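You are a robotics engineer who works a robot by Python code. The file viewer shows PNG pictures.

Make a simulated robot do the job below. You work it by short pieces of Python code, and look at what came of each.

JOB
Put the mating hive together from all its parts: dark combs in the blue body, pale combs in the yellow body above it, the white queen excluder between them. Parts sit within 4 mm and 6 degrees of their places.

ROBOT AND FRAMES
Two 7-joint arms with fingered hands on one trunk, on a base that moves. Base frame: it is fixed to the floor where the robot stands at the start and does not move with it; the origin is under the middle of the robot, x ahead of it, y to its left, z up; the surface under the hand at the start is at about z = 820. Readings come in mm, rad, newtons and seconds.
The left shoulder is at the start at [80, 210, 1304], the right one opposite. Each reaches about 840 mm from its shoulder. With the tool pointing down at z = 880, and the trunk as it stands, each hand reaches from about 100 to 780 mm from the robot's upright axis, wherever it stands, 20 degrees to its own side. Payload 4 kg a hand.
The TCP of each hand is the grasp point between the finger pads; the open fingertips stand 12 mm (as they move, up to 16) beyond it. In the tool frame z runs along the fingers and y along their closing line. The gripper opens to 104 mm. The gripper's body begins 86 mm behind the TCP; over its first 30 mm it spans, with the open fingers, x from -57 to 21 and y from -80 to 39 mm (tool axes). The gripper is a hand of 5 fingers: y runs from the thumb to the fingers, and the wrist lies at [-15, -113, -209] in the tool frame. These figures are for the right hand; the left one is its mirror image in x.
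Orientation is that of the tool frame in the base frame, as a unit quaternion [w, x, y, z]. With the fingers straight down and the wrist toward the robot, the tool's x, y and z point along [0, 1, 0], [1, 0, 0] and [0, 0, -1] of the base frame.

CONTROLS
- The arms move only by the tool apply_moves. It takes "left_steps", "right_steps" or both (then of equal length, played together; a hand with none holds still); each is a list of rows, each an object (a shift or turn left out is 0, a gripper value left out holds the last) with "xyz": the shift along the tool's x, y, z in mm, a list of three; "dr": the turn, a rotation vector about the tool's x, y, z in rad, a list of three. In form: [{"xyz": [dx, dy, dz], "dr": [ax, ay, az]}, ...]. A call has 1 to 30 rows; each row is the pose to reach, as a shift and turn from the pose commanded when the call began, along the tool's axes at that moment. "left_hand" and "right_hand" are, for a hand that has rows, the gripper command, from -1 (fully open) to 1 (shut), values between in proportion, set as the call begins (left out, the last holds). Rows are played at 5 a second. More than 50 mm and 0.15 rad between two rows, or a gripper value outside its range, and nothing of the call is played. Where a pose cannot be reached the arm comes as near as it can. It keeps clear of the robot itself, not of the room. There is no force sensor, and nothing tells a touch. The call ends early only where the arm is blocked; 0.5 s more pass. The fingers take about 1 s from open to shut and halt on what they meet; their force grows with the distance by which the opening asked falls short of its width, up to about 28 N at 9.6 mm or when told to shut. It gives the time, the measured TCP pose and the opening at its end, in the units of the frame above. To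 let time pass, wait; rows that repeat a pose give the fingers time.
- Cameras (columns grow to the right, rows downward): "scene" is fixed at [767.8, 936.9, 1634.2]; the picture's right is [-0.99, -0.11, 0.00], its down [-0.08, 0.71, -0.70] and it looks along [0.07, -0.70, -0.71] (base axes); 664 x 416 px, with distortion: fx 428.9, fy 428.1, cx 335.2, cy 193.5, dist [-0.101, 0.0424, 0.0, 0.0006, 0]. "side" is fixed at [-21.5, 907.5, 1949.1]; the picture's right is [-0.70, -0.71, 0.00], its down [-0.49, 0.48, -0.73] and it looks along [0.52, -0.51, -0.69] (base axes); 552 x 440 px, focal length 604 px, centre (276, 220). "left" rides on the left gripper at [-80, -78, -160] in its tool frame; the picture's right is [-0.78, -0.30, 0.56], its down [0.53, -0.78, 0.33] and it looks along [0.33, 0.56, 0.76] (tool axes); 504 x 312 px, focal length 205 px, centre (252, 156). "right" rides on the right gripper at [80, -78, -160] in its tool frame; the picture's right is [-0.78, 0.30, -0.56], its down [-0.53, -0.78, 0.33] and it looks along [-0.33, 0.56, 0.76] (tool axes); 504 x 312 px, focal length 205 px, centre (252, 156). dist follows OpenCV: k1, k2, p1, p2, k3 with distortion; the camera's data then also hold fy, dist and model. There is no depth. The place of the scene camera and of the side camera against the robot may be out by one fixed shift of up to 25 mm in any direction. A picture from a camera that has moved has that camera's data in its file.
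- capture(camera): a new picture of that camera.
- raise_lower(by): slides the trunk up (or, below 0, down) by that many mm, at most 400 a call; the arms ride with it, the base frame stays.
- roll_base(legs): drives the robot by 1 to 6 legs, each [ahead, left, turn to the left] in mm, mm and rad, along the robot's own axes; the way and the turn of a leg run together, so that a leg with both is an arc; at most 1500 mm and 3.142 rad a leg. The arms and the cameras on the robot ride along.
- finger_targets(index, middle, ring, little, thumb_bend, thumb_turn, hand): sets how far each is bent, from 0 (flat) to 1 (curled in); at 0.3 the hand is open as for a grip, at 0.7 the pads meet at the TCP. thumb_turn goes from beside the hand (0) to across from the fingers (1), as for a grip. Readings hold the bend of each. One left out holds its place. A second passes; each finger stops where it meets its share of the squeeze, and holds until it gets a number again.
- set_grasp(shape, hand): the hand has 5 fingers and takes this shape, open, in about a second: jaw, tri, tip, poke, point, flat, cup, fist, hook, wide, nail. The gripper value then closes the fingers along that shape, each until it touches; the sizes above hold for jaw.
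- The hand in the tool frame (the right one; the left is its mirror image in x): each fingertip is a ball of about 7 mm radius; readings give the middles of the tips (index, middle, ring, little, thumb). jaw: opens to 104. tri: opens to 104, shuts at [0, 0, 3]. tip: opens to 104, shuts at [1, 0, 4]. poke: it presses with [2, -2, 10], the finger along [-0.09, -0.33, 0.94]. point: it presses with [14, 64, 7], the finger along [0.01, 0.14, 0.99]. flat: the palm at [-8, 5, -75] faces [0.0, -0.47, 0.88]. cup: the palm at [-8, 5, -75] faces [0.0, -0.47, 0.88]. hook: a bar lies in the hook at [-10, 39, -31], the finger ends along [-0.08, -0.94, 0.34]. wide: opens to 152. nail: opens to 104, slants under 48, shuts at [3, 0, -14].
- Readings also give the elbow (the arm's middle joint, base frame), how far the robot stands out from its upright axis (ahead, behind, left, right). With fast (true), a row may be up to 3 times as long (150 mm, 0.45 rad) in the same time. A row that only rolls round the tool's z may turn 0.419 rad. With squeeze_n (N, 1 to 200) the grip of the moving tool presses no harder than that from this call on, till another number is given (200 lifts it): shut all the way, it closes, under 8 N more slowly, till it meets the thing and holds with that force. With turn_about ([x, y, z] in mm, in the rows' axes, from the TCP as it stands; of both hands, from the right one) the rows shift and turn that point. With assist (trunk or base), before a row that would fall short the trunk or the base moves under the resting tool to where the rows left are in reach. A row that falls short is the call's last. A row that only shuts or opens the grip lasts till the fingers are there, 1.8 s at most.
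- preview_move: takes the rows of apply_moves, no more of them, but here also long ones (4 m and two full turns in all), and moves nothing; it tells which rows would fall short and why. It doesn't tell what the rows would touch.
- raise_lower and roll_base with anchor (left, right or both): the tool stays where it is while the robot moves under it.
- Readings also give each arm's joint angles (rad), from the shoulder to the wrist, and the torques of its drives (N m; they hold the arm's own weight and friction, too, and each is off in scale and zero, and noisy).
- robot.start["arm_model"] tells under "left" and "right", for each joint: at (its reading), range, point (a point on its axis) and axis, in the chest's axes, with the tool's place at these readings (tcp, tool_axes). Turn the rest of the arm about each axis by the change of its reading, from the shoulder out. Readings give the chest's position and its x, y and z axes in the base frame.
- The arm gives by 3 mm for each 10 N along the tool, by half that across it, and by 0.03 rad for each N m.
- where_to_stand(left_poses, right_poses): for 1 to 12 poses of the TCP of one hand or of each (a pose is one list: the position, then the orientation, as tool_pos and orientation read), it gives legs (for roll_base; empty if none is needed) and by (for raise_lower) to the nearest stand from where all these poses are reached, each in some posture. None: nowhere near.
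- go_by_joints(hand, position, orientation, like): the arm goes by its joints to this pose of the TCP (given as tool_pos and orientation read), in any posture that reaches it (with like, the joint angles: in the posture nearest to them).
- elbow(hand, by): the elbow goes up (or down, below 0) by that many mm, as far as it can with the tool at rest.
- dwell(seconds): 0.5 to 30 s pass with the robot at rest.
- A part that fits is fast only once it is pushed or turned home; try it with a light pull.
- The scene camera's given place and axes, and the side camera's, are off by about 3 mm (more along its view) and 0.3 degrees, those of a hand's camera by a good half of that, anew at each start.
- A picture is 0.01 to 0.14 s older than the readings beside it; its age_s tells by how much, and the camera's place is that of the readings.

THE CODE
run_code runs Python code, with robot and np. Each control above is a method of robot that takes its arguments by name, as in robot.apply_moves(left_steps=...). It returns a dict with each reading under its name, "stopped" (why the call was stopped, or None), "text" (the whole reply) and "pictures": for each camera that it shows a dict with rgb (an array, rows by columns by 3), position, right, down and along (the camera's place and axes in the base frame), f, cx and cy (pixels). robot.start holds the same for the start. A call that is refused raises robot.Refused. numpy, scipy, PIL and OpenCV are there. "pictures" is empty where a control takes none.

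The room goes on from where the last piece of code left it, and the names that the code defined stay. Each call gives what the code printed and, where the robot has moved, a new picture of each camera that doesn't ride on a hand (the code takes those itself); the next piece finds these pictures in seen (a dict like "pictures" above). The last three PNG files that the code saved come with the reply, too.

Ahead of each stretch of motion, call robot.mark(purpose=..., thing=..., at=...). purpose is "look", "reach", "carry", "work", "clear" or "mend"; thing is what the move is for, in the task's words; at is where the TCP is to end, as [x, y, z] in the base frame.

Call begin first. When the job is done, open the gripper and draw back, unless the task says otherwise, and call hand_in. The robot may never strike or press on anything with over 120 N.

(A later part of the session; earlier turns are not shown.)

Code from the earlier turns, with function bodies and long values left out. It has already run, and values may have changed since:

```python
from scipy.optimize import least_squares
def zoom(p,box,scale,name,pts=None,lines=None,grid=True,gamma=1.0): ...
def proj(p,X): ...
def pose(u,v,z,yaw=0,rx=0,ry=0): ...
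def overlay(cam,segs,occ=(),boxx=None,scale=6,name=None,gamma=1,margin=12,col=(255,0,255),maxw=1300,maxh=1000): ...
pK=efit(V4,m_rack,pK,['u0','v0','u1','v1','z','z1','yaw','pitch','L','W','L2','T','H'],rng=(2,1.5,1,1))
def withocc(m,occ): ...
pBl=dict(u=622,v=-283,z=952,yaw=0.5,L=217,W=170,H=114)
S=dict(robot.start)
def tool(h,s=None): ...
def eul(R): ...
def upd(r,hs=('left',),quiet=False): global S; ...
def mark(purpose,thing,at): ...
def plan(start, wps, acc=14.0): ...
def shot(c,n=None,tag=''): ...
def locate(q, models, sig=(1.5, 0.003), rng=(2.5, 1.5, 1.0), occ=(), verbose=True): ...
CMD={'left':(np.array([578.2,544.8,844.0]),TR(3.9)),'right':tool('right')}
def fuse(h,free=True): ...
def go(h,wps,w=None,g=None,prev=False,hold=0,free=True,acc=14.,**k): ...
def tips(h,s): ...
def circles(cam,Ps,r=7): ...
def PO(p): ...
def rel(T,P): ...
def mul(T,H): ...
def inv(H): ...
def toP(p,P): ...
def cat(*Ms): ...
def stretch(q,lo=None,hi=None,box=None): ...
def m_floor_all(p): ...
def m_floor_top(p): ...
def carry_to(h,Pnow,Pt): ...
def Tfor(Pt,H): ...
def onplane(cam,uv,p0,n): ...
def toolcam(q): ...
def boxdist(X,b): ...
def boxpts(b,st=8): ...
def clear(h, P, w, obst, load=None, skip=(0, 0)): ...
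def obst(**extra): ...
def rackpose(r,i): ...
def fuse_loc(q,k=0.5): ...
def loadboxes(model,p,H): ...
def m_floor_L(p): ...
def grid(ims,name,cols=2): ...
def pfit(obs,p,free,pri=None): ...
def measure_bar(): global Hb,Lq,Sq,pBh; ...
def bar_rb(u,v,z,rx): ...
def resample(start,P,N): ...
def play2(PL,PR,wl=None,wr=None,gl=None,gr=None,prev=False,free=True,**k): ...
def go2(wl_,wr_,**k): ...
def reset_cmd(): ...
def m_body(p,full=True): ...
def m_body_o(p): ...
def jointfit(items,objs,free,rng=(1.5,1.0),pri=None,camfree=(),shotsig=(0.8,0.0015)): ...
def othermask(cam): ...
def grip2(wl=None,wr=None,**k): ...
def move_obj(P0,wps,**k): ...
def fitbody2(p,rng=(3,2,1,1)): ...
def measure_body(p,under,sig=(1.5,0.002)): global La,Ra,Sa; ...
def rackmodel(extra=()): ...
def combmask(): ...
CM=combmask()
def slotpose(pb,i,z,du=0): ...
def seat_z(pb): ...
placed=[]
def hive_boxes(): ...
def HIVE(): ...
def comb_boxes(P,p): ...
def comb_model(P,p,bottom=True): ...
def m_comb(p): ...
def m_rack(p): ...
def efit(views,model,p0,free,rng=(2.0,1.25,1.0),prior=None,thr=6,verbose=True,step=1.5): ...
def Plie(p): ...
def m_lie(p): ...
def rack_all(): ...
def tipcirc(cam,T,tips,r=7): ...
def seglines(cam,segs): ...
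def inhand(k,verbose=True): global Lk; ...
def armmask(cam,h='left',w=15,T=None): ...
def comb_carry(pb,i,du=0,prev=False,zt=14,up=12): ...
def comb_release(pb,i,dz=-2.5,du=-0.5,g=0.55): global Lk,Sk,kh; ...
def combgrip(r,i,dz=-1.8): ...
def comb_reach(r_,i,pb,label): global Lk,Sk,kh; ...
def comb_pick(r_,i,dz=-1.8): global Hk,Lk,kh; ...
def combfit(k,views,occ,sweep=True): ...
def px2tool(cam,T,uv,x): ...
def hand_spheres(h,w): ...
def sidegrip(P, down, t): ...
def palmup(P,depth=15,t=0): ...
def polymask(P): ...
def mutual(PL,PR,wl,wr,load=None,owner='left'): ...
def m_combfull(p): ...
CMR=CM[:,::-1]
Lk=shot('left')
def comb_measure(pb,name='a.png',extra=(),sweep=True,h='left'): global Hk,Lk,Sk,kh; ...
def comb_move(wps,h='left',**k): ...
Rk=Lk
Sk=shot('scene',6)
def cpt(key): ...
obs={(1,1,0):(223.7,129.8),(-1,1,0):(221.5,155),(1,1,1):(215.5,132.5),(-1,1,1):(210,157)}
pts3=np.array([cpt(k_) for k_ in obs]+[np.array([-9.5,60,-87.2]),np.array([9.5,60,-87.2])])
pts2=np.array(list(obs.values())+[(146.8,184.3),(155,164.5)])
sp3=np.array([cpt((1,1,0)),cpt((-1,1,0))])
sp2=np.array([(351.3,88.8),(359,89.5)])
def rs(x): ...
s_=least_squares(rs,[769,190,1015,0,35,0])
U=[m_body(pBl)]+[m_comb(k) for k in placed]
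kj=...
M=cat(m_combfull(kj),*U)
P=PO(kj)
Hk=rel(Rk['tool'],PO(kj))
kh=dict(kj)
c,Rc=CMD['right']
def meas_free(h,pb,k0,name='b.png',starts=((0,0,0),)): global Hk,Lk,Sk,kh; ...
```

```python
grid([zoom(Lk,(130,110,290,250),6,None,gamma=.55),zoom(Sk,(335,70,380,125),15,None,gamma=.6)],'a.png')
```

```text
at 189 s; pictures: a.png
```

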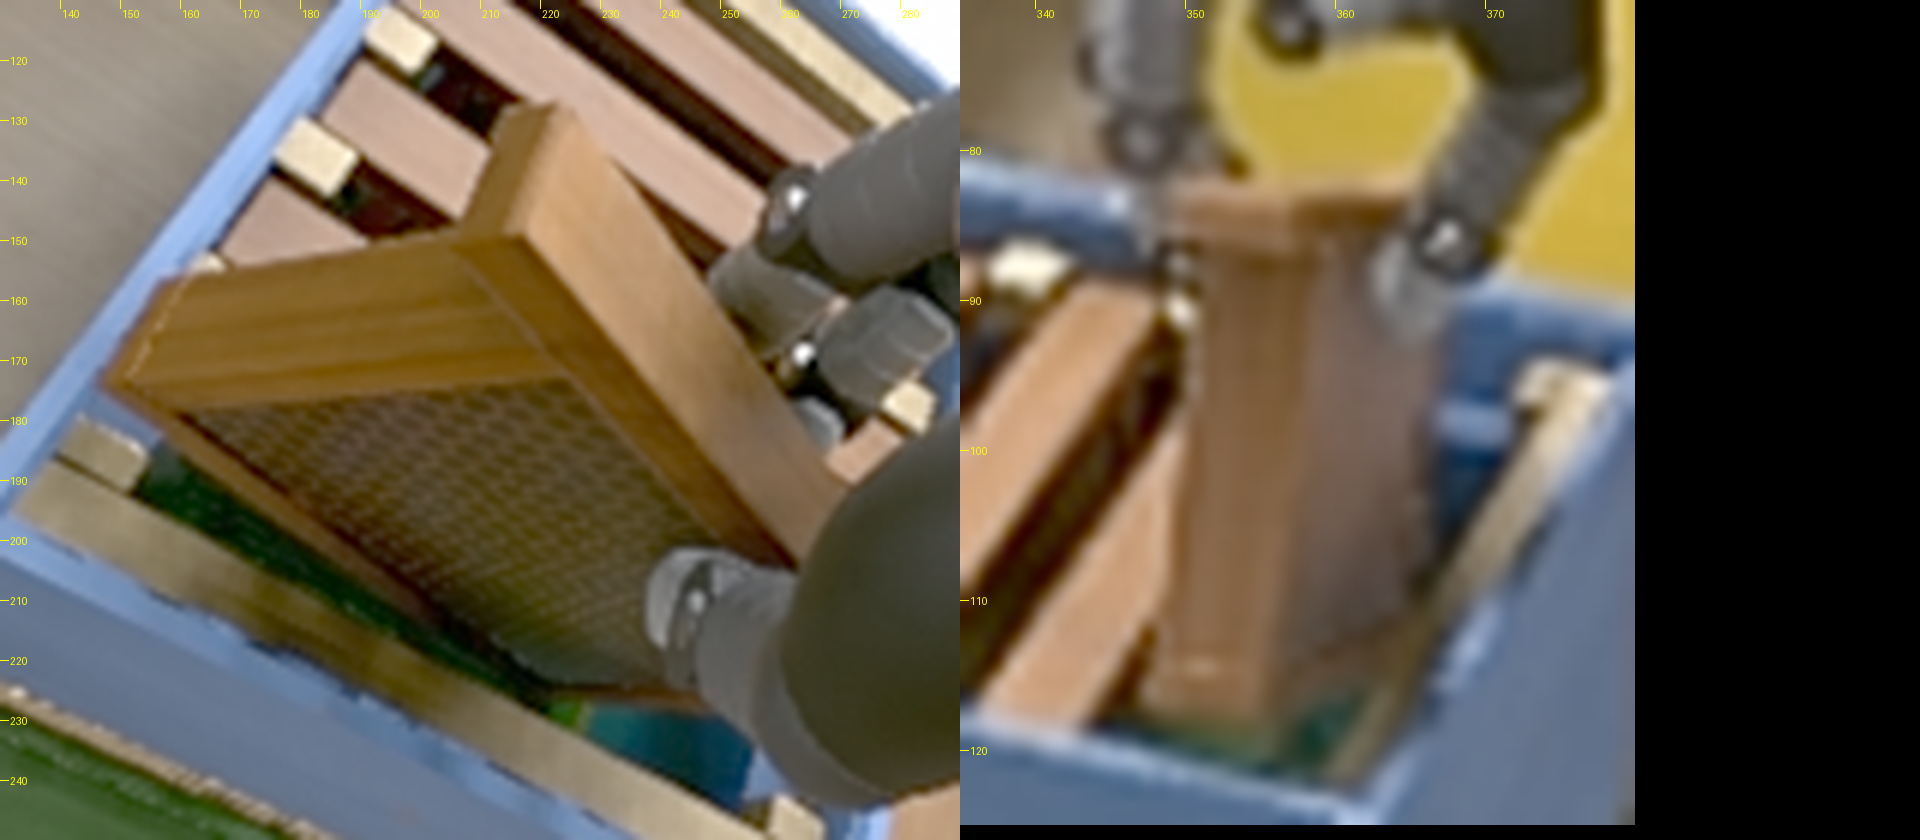

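```python
pts3=np.array([cpt((1,1,0)),cpt((-1,1,0)),cpt((1,1,1)),cpt((-1,1,1)),(-9.5,60,-87.2),(9.5,60,-87.2),(-9.5,-60,-87.2)]); pts2=np.array([(223,126.5),(217.3,149),(212.5,128.5),(205.5,151),(146.5,173.5),(156,157),(218.5,226)])
sp3=np.array([cpt((1,1,0)),cpt((-1,1,0)),(9.5,60,-87.2),(-9.5,60,-87.2)]); sp2=np.array([(349,82.5),(357.3,83),(347.5,117.3),(355.3,118)])
def rs(x):
    P=pose(*x); return np.r_[(proj(Lk,pts3@P[1].T+P[0])-pts2).ravel(),(proj(Sk,sp3@P[1].T+P[0])-sp2).ravel()*1.5]
s_=least_squares(rs,[769,190,1045,0,30,0]); print(s_.x,s_.fun.round(1)); kj=dict(zip(['u','v','z','yaw','rx','ry'],s_.x))
kh=efit([Lk,Sk],withocc(m_combfull,cat(*U)[1]),kj,['u','v','z','yaw','rx','ry'],rng=(1.5,1.25,1),prior=dict(u=2,v=2,z=2,yaw=2,rx=2,ry=2))
Hk=rel(Lk['tool'],PO(kh)); M=cat(m_combfull(kh),*U); P=PO(kh)
print('tips in comb',[rel(P,(Lk['tool'][0]+Lk['tool'][1]@S['right_fingertips'][i],np.eye(3)))[0] for i in(0,1,4)])
grid([overlay(Lk,*M,boxx=(110,90,320,290),scale=4.5,gamma=.6),overlay(Sk,*M,boxx=(325,55,395,130),scale=12,gamma=.6)],'b.png')
```

```text
[ 774.   188.7 1045.2    5.9   28.9    2.9] [ 1.5  0.5 -0.7 -0.9  0.9  0.9 -0.7 -0.9 -0.8  0.7 -0.2 -0.2  0.6 -0.6  1.1  0.2 -0.3  0.7  0.4  0.1 -0.4  0.4]
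{'u': 772.86, 'v': 188.57, 'z': 1045.45, 'yaw': 5.51, 'rx': 29.31, 'ry': 3.26} [(227, 0.16), (50, 0.2)]
tips in comb [array([ 10.9,  10.8, -22. ]), array([ 11.3,  -7.4, -13.9]), array([-15.6,  -0.6, -16. ])]
at 189 s; pictures: b.png
```

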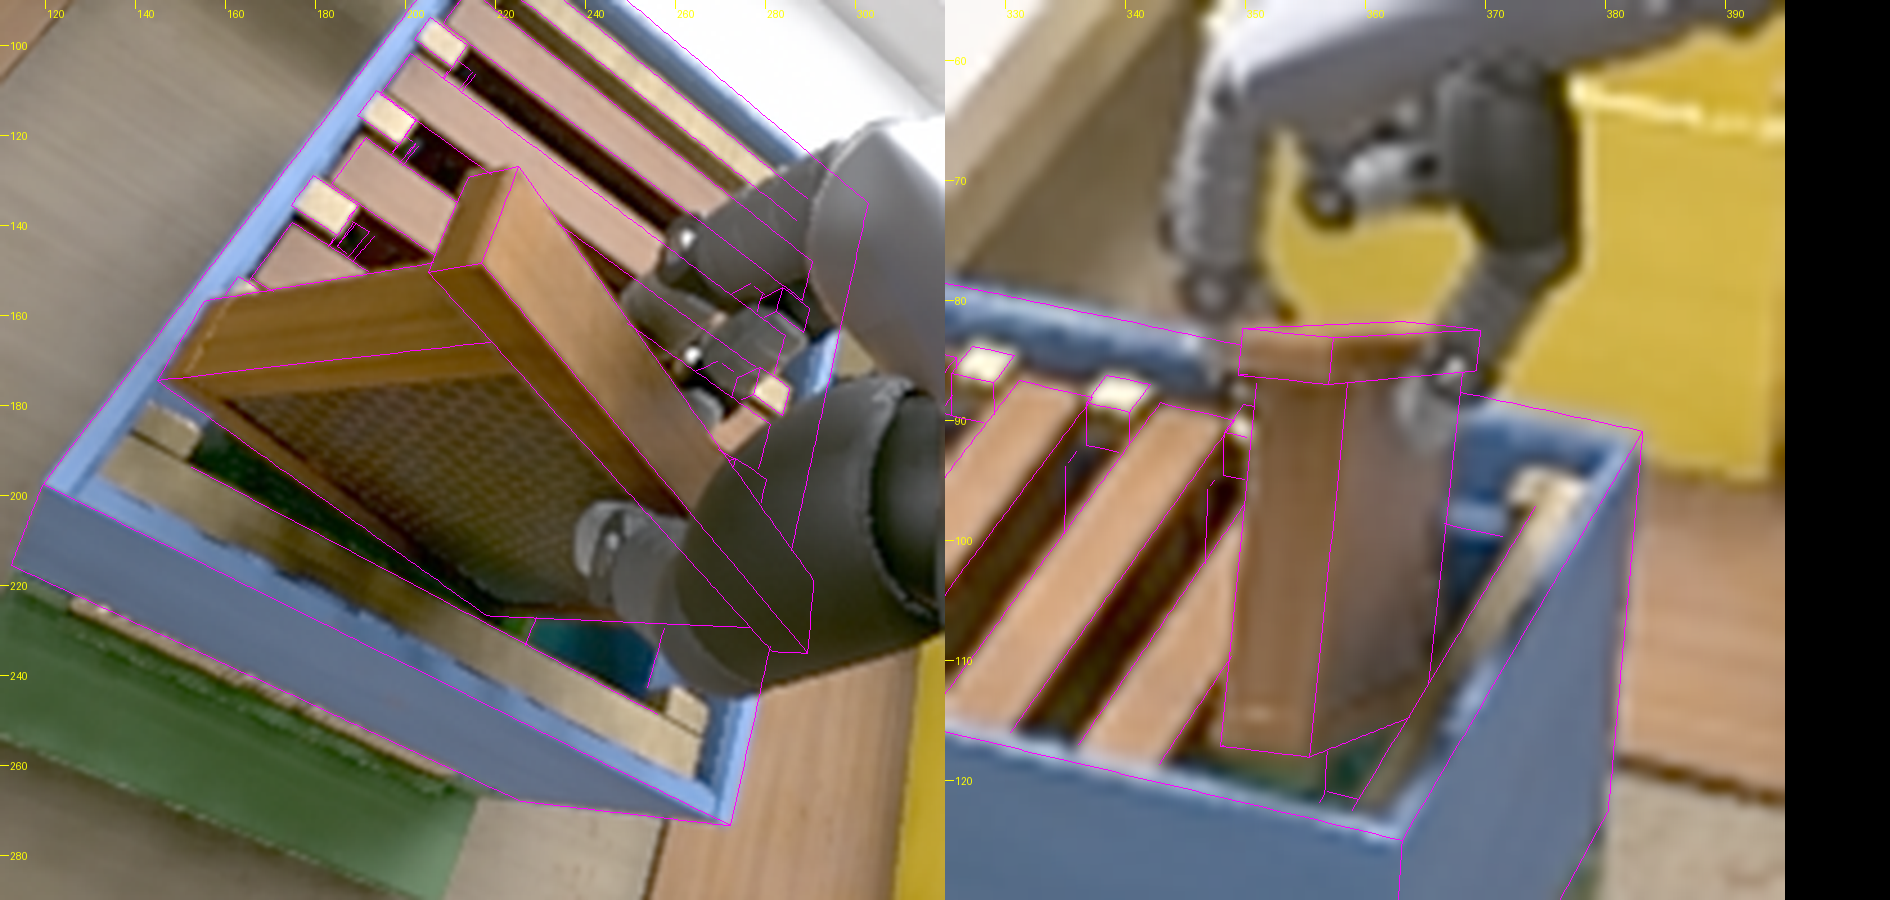

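```python
H=rel(CMD['right'],PO(kh)); wps=[(pose(770.5,192,1047,1.5,14,1),10,6),(slotpose(pBl,0,1036,2),10)]
wp=[(*Tfor(w[0],H),*w[1:]) for w in wps]; Pp=plan(CMD['right'],wp)
for p_ in Pp: clear('right',[p_,p_],12,obst(**HIVE()),load=list(comb_boxes(H,pK)))
go('right',wp+[(*Tfor(slotpose(pBl,0,996,1),H),10)],prev=True);
```

```text
2 rows; clearance: {('blue', 'hand'): (33.1, 0), ('blue', 'load'): (7.6, 0), ('combs', 'load'): (12.2, 0)}
2 rows; clearance: {('blue', 'hand'): (32.9, 0), ('blue', 'load'): (5.9, 0), ('combs', 'load'): (12.2, 0)}
2 rows; clearance: {('blue', 'hand'): (32.7, 0), ('blue', 'load'): (3.7, 0), ('combs', 'load'): (12.3, 0)}
2 rows; clearance: {('blue', 'hand'): (32.5, 0), ('blue', 'load'): (2.8, 0), ('combs', 'load'): (12.6, 0)}
2 rows; clearance: {('blue', 'hand'): (32.3, 0), ('blue', 'load'): (3.9, 0), ('combs', 'hand'): (44.8, 0), ('combs', 'load'): (12.8, 0)}
2 rows; clearance: {('blue', 'hand'): (32.1, 0), ('blue', 'load'): (5.2, 0), ('combs', 'hand'): (44.5, 0), ('combs', 'load'): (12.8, 0)}
2 rows; clearance: {('blue', 'hand'): (31.9, 0), ('blue', 'load'): (5.3, 0), ('combs', 'hand'): (44.2, 0), ('combs', 'load'): (12.8, 0)}
2 rows; clearance: {('blue', 'hand'): (31.7, 0), ('blue', 'load'): (4.5, 0), ('combs', 'hand'): (44.0, 0), ('combs', 'load'): (12.8, 0)}
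2 rows; clearance: {('blue', 'hand'): (31.5, 0), ('blue', 'load'): (3.4, 0), ('combs', 'hand'): (43.7, 0), ('combs', 'load'): (12.9, 0)}
2 rows; clearance: {('blue', 'hand'): (30.7, 0), ('blue', 'load'): (2.1, 0), ('combs', 'hand'): (42.8, 0), ('combs', 'load'): (13.1, 0)}
2 rows; clearance: {('blue', 'hand'): (29.4, 0), ('blue', 'load'): (1.8, 0), ('combs', 'hand'): (41.2, 0), ('combs', 'load'): (13.3, 0)}
2 rows; clearance: {('blue', 'hand'): (28.1, 0), ('blue', 'load'): (1.6, 0), ('combs', 'hand'): (39.6, 0), ('combs', 'load'): (13.4, 0)}
2 rows; clearance: {('blue', 'hand'): (26.9, 0), ('blue', 'load'): (1.1, 0), ('combs', 'hand'): (38.1, 0), ('combs', 'load'): (13.6, 0)}
2 rows; clearance: {('blue', 'hand'): (25.6, 0), ('blue', 'load'): (2.0, 0), ('combs', 'hand'): (36.5, 0), ('combs', 'load'): (13.8, 0)}
2 rows; clearance: {('blue', 'hand'): (24.4, 0), ('blue', 'load'): (3.2, 0), ('combs', 'hand'): (35.0, 0), ('combs', 'load'): (13.9, 0)}
2 rows; clearance: {('blue', 'hand'): (23.2, 0), ('blue', 'load'): (4.5, 0), ('combs', 'hand'): (33.5, 0), ('combs', 'load'): (14.1, 0)}
2 rows; clearance: {('blue', 'hand'): (22.0, 0), ('blue', 'load'): (5.8, 0), ('combs', 'hand'): (32.0, 0), ('combs', 'load'): (14.2, 0)}
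2 rows; clearance: {('blue', 'hand'): (21.1, 0), ('blue', 'load'): (6.8, 0), ('combs', 'hand'): (30.9, 0), ('combs', 'load'): (14.4, 0)}
21 rows; every row is in reach
right fingertips at the last pose, as now bent (base frame): [[807.0, -9.0, 974.0], [801.0, -26.0, 983.0], [784.0, 2.0, 1047.0], [778.0, -4.0, 1058.0], [778.0, -13.0, 980.0]]
at 189 s; pictures: scene, side
```

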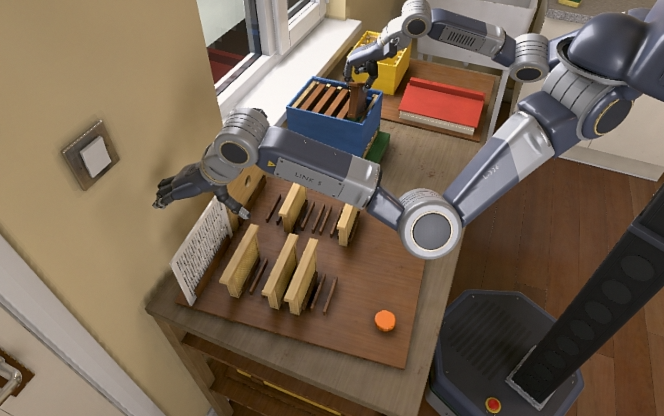

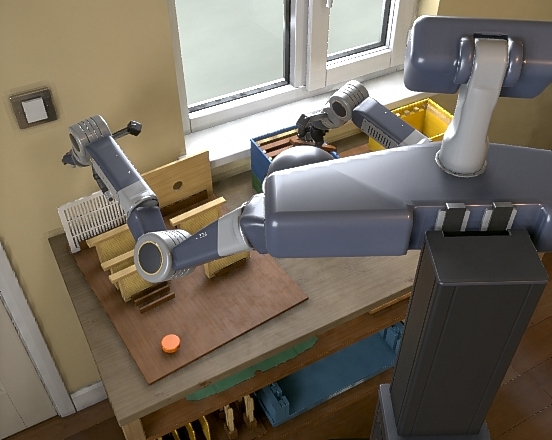

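```python
wps=[(pose(771,184,1058,2,17,1.5),11,12),(slotpose(pBl,0,1052,2),11)]
wp=[(*Tfor(w[0],H),*w[1:]) for w in wps]; Pp=plan(CMD['right'],wp); clear('right',Pp,12,obst(**HIVE()),load=list(comb_boxes(H,pK)))
mark('mend','dark comb',wp[-1][0]); r=go('right',wp,free=False); print(S['right_fingertips'],S['right_joint torques'])
meas_free('right',pBl,kh)
```

```text
17 rows; clearance: {('blue', 'hand'): (34.2, 16), ('blue', 'load'): (4.2, 11.5), ('combs', 'load'): (12.2, 0)}
t=192.6 right [ 765.3  204.9 1035.8] ypr [-2.07, -6.46, -29.31] w 10.9 elbow [ 391.3  118.4 1166.2] chest z 1303.1
[[10.3, 14.5, 3.9], [-8.8, 15.1, 4.8], [-24.2, -3.9, -65.5], [-36.8, -6.4, -70.9], [-4.7, -10.6, 1.9]] [0.86, 13.76, 1.5, 6.4, -0.99, 0.48, 0.0]
located tool [ 766.1  205.8 1036.2] [-1.71, -6.47, -29.38] read [ 765.3  204.9 1035.8] [-2.07, -6.46, -29.31] n 1084 med 0.18
{'u': 769.08, 'v': 195.31, 'z': 1050.33, 'yaw': 0.32, 'rx': 2.61, 'ry': 0.43} [(178, 0.18), (52, 0.32)]
tips in comb [array([ 12.9,  16. , -21.6]), array([ 11.8,  -0.6, -12.2]), array([-13.5,   5.2, -15.1])]
at 193 s; pictures: scene, side, b.png
```

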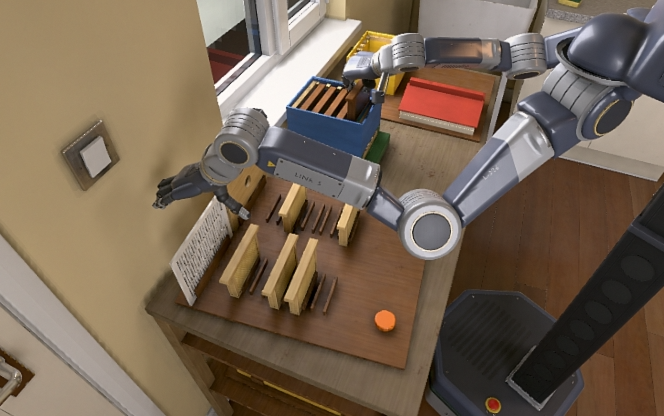

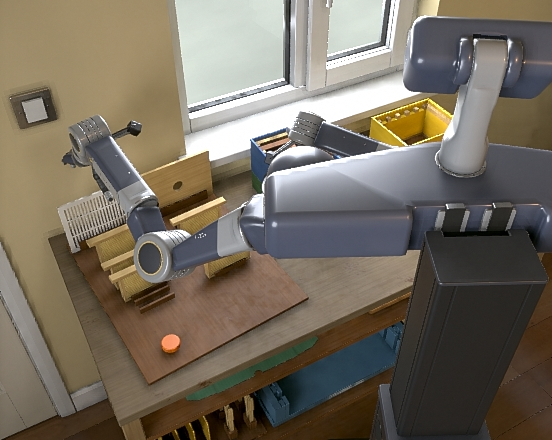

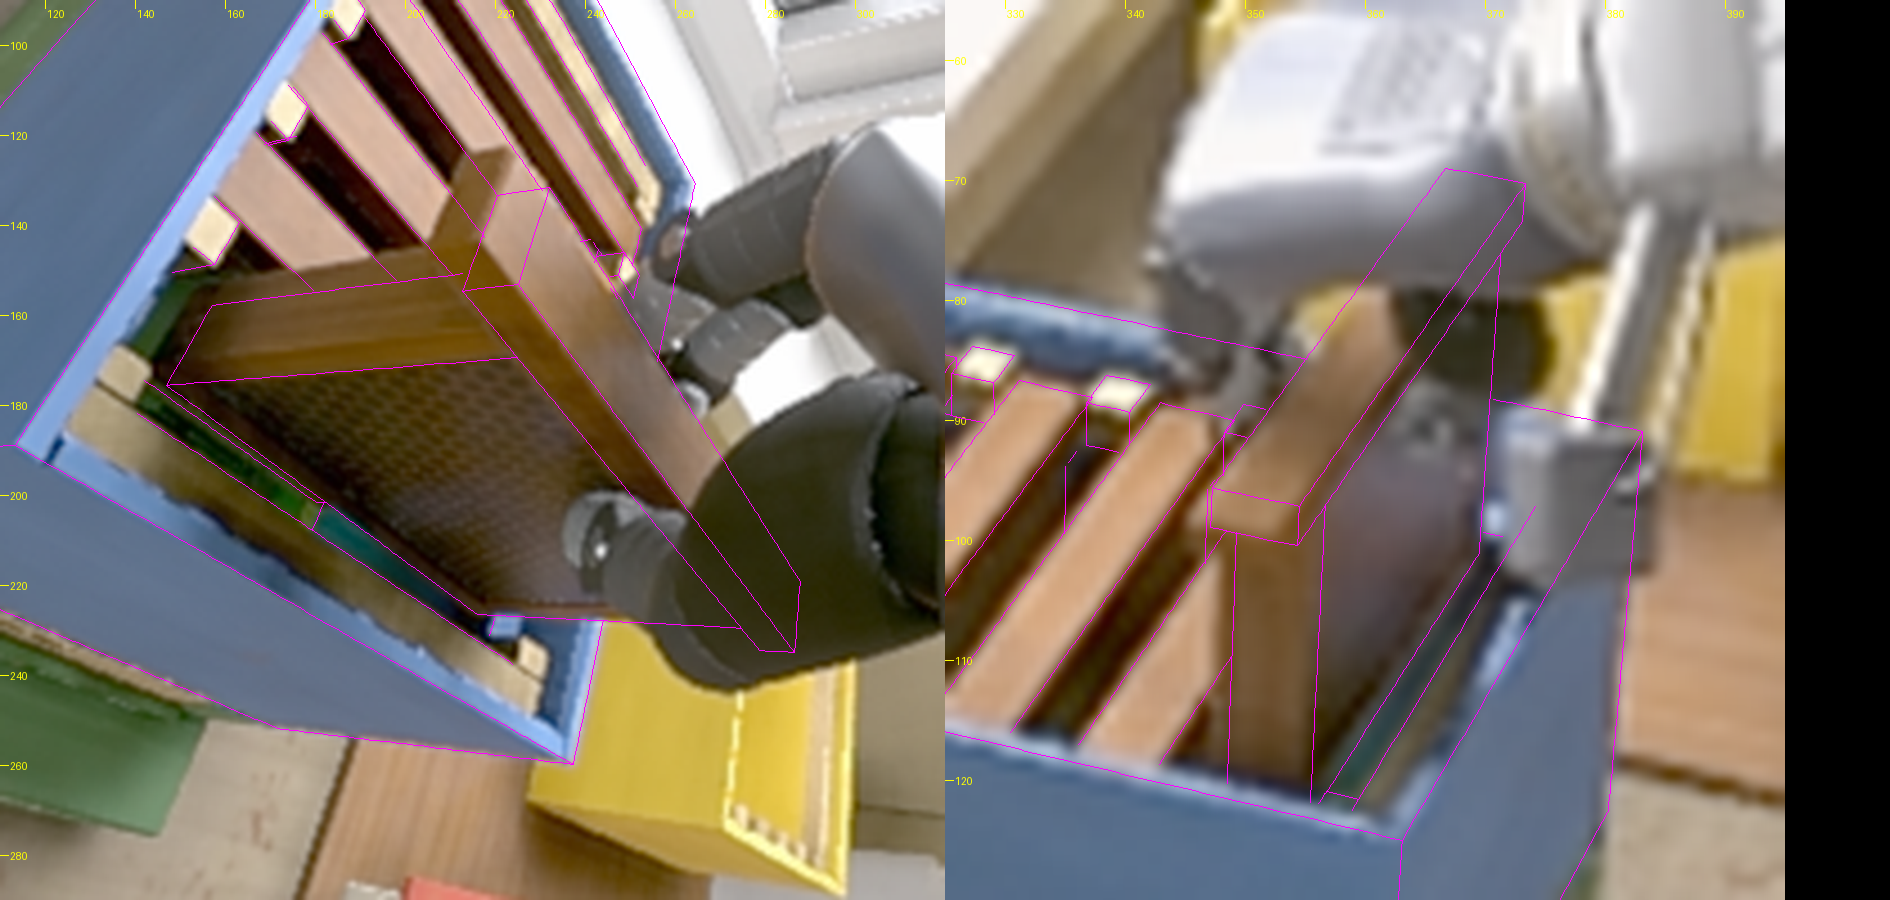

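```python
def cornerfit(p2,s2,k0,h='right',pb=None,name='b.png'):
    global kh,Hk
    pb=pb or pBl; U=[m_body(pb)]+[m_comb(k) for k in placed if abs(k['z']-pb['z'])<50]
    p3=np.array([cpt((1,1,0)),cpt((-1,1,0)),cpt((1,1,1)),cpt((-1,1,1)),(-9.5,60,-87.2),(9.5,60,-87.2),(-9.5,-60,-87.2)])[:len(p2)]; s3=np.array([cpt((1,1,0)),cpt((-1,1,0)),cpt((1,1,1)),cpt((-1,1,1))])
    def rs(x):
        P=pose(*x); return np.r_[(proj(Lk,p3@P[1].T+P[0])-np.array(p2)).ravel(),(proj(Sk,s3@P[1].T+P[0])-np.array(s2)).ravel()*1.2]
    s_=least_squares(rs,[k0[a] for a in('u','v','z','yaw','rx','ry')]); print(s_.x,s_.fun.round(1))
    kh=efit([Lk,Sk],withocc(m_combfull,cat(*U)[1]),dict(zip(['u','v','z','yaw','rx','ry'],s_.x)),['u','v','z','yaw','rx','ry'],rng=(1.5,1.25,1),prior=dict(u=2,v=2,z=2,yaw=2,rx=2,ry=2))
    Hk=rel(Lk['tool'],PO(kh)); M=cat(m_combfull(kh),*U); P=PO(kh)
    print('tips in comb',[rel(P,(Lk['tool'][0]+Lk['tool'][1]@S[h+'_fingertips'][i],np.eye(3)))[0] for i in(0,1,4)])
    grid([overlay(Lk,*M,boxx=(110,90,320,290),scale=4.5,gamma=.6),overlay(Sk,*M,boxx=(325,55,395,130),scale=12,gamma=.6)],name)
cornerfit([(223,122),(216.5,144.5),(212.5,124.5),(205,146.5),(146,172),(155,153),(217,226)],[(346,96.5),(353.3,98),(345.7,100),(353.5,101.5)],kh)
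```

```text
[ 768.4  203.8 1053.3   -0.6   -0.5   -0.6] [ 1.9  0.9 -0.  -0.6  1.1  0.9 -0.5 -0.6 -1.7 -0.7 -0.1  1.   1.3 -0.6 -0.1  1.5 -0.3  1.7  0.2  1.1 -0.7  1.3]
{'u': 767.96, 'v': 204.96, 'z': 1053.45, 'yaw': -0.24, 'rx': 0.29, 'ry': 0.33} [(231, 0.18), (61, 0.25)]
tips in comb [array([ 13.9,   7.4, -24. ]), array([ 13. ,  -9.6, -15.3]), array([-12.4,  -4. , -17.9])]
at 193 s; pictures: b.png
```

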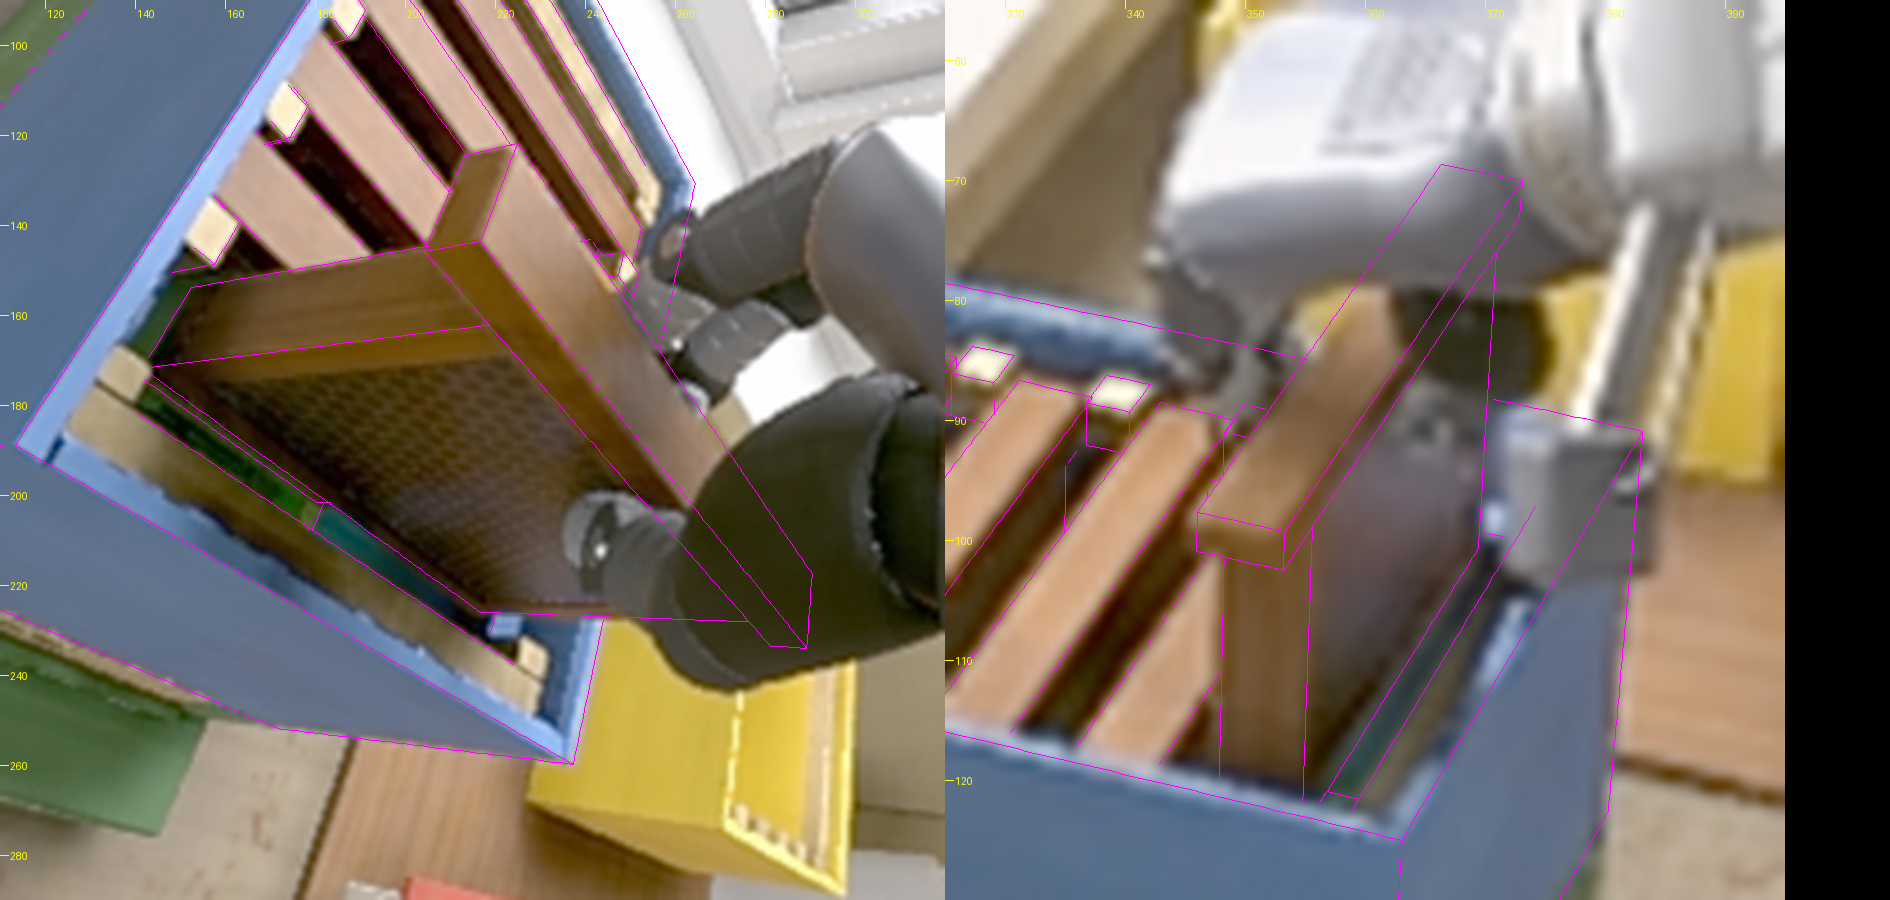

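```python
r=comb_move([(slotpose(pBl,0,1050,0.8),6,2),(slotpose(pBl,0,1002,0.5),12)],h='right'); print(S['right_fingertips'],S['right_joint torques'])
meas_free('right',pBl,kh)
```

```text
t=194.3 right [764.5 200.9 985.1] ypr [-1.77, -6.67, -29.56] w 12.0 elbow [ 387.8  123.3 1150.2] chest z 1303.2
[[8.9, 14.3, 4.5], [-14.9, 13.7, 3.6], [-24.2, -3.9, -65.5], [-36.8, -6.4, -70.9], [-5.7, -11.7, 2.8]] [-0.22, 13.49, 1.27, 6.3, -1.15, 0.31, 0.03]
located tool [764.2 202.5 983.8] [-1.47, -6.59, -29.53] read [764.5 200.9 985.1] [-1.77, -6.67, -29.56] n 1062 med 0.27
{'u': 765.78, 'v': 199.88, 'z': 1002.13, 'yaw': -1.27, 'rx': 0.95, 'ry': 1.18} [(119, 0.17), (20, 0.43)]
tips in comb [array([ 14.1,   7.6, -24.8]), array([ 11.7, -12.4, -12.2]), array([-12.9,  -4.1, -19.6])]
at 194 s; pictures: scene, side, b.png
```

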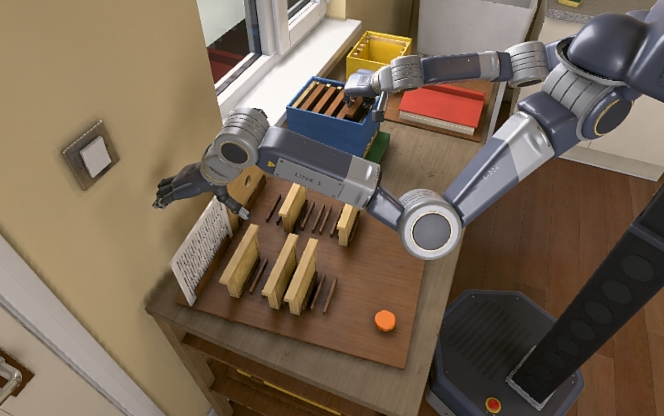

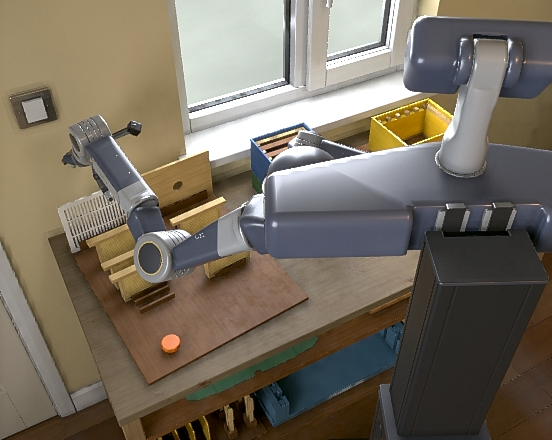

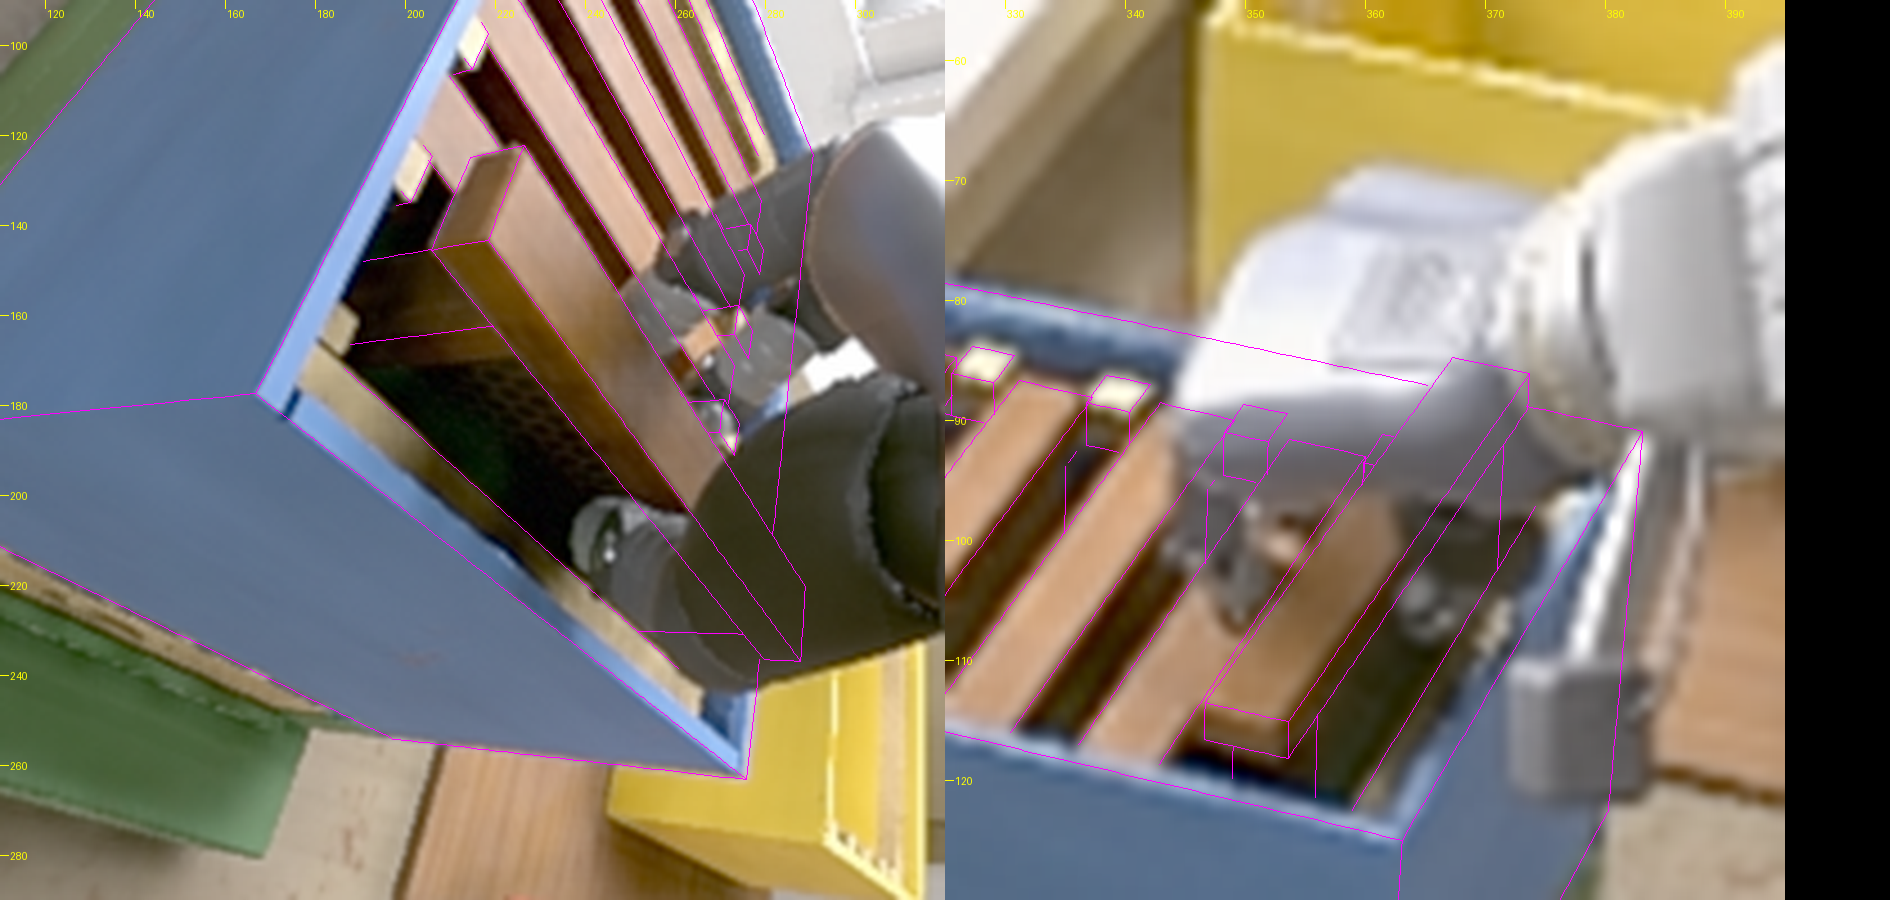

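```python
kh.update(yaw=-1.0,rx=0.6,ry=0.8,v=200.3)
r=comb_move([(slotpose(pBl,0,1001.5,0.3),3,1),(slotpose(pBl,0,996,0.3),4)],h='right'); print(S['right_fingertips'],S['right_joint torques'])
meas_free('right',pBl,kh)
```

```text
t=195.7 right [767.8 203.4 977.3] ypr [-0.93, -7.56, -30.13] w 10.0 elbow [ 381.7  126.4 1147.5] chest z 1303.2
[[10.8, 13.3, 4.3], [-8.4, 15.1, 4.9], [-24.2, -3.9, -65.5], [-36.8, -6.4, -70.9], [-8.0, -9.9, 1.0]] [0.27, 13.29, 1.15, 6.18, -1.09, 0.38, -0.02]
located tool [767.9 205.1 977.4] [-0.56, -7.48, -30.15] read [767.8 203.4 977.3] [-0.93, -7.56, -30.13] n 966 med 0.23
{'u': 771.08, 'v': 201.72, 'z': 993.93, 'yaw': 2.01, 'rx': 1.48, 'ry': -4.18} [(63, 0.18), (26, 0.5)]
tips in comb [array([  9.9,   9.4, -24.9]), array([ 10.4,  -7.3, -15.2]), array([-14.6,  -3.8, -13.6])]
at 196 s; pictures: scene, side, b.png
```

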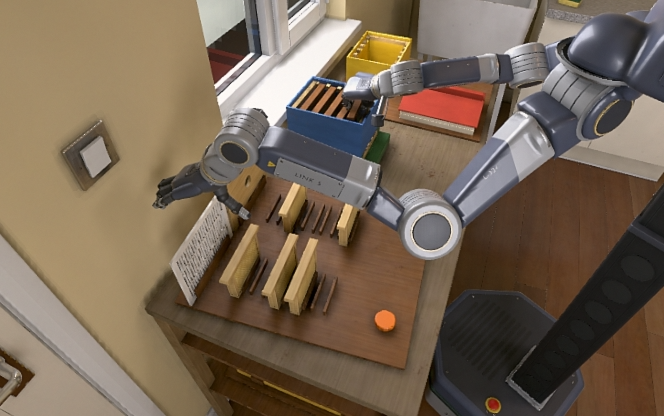

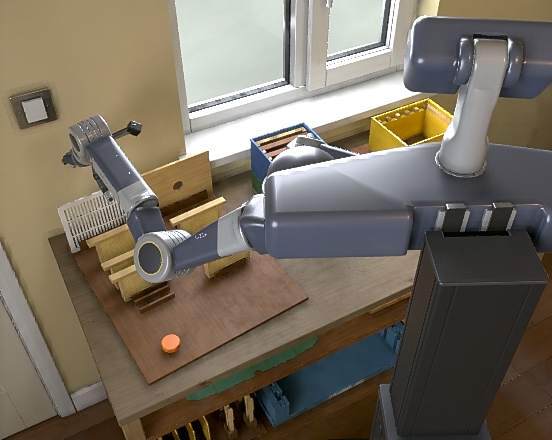

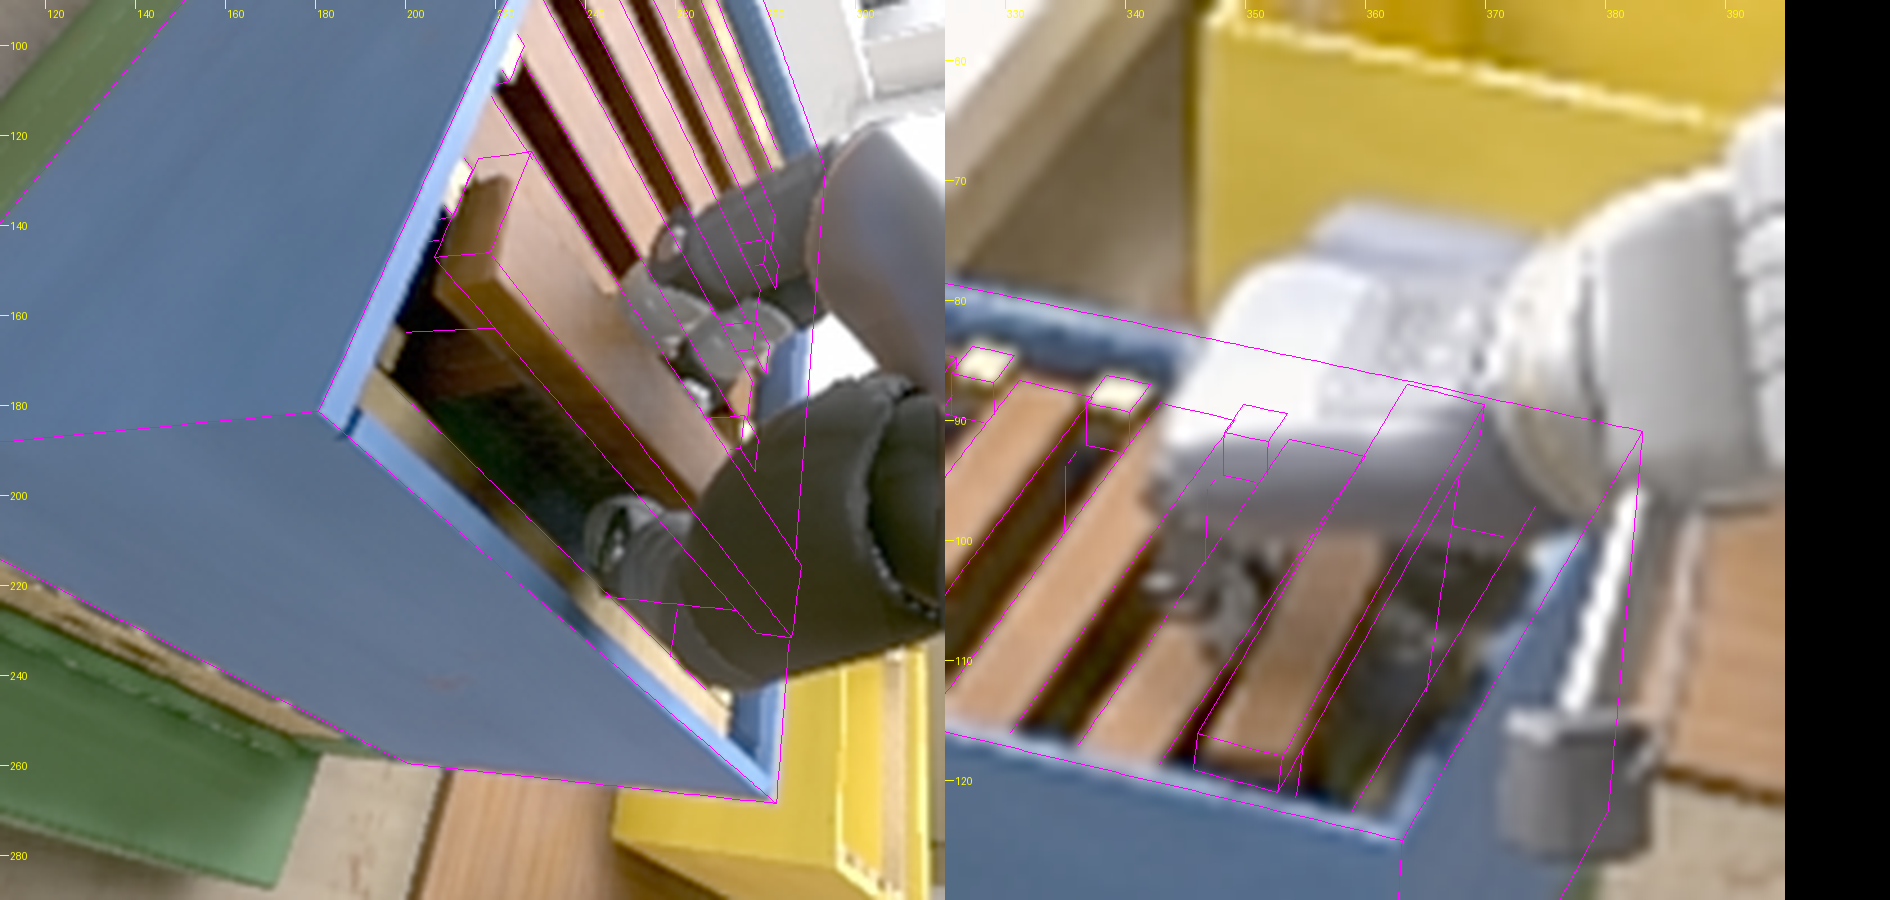

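```python
r=robot.apply_moves(right_steps=[dict(xyz=[0,0,0])]*3,right_hand=1.0,squeeze_n=7); upd(r,('right',)); print(S['right_fingertips'],S['right_joint torques'])
Lk=shot('right',8); Lk['mask']=CMR; Sk=shot('scene',5)
locate(Lk,U,occ=m_comb(kh)[1],sig=(1.5,0.002),rng=(3,2,1,1)); Sk['mask']=armmask(Sk,'right',15,Lk['tool'])
grid([zoom(Lk,(165,105,285,235),7,None,gamma=.55),zoom(Sk,(335,88,378,128),22,None,gamma=.6)],'a.png')
```

```text
t=196.8 right [768.2 203.1 977.8] ypr [-0.95, -7.47, -30.06] w 12.7 elbow [ 381.7  126.4 1147.5] chest z 1303.2
[[8.4, 14.9, 4.2], [-8.4, 15.4, 4.8], [-24.2, -3.9, -65.5], [-36.8, -6.4, -70.9], [-5.2, -12.1, 1.8]] [-0.23, 12.82, 1.05, 5.67, -0.74, 0.15, 0.01]
located tool [767.  204.4 976.8] [-0.72, -7.37, -30.05] read [768.2 203.1 977.8] [-0.95, -7.47, -30.06] n 993 med 0.24
at 197 s; pictures: scene, side, a.png
```

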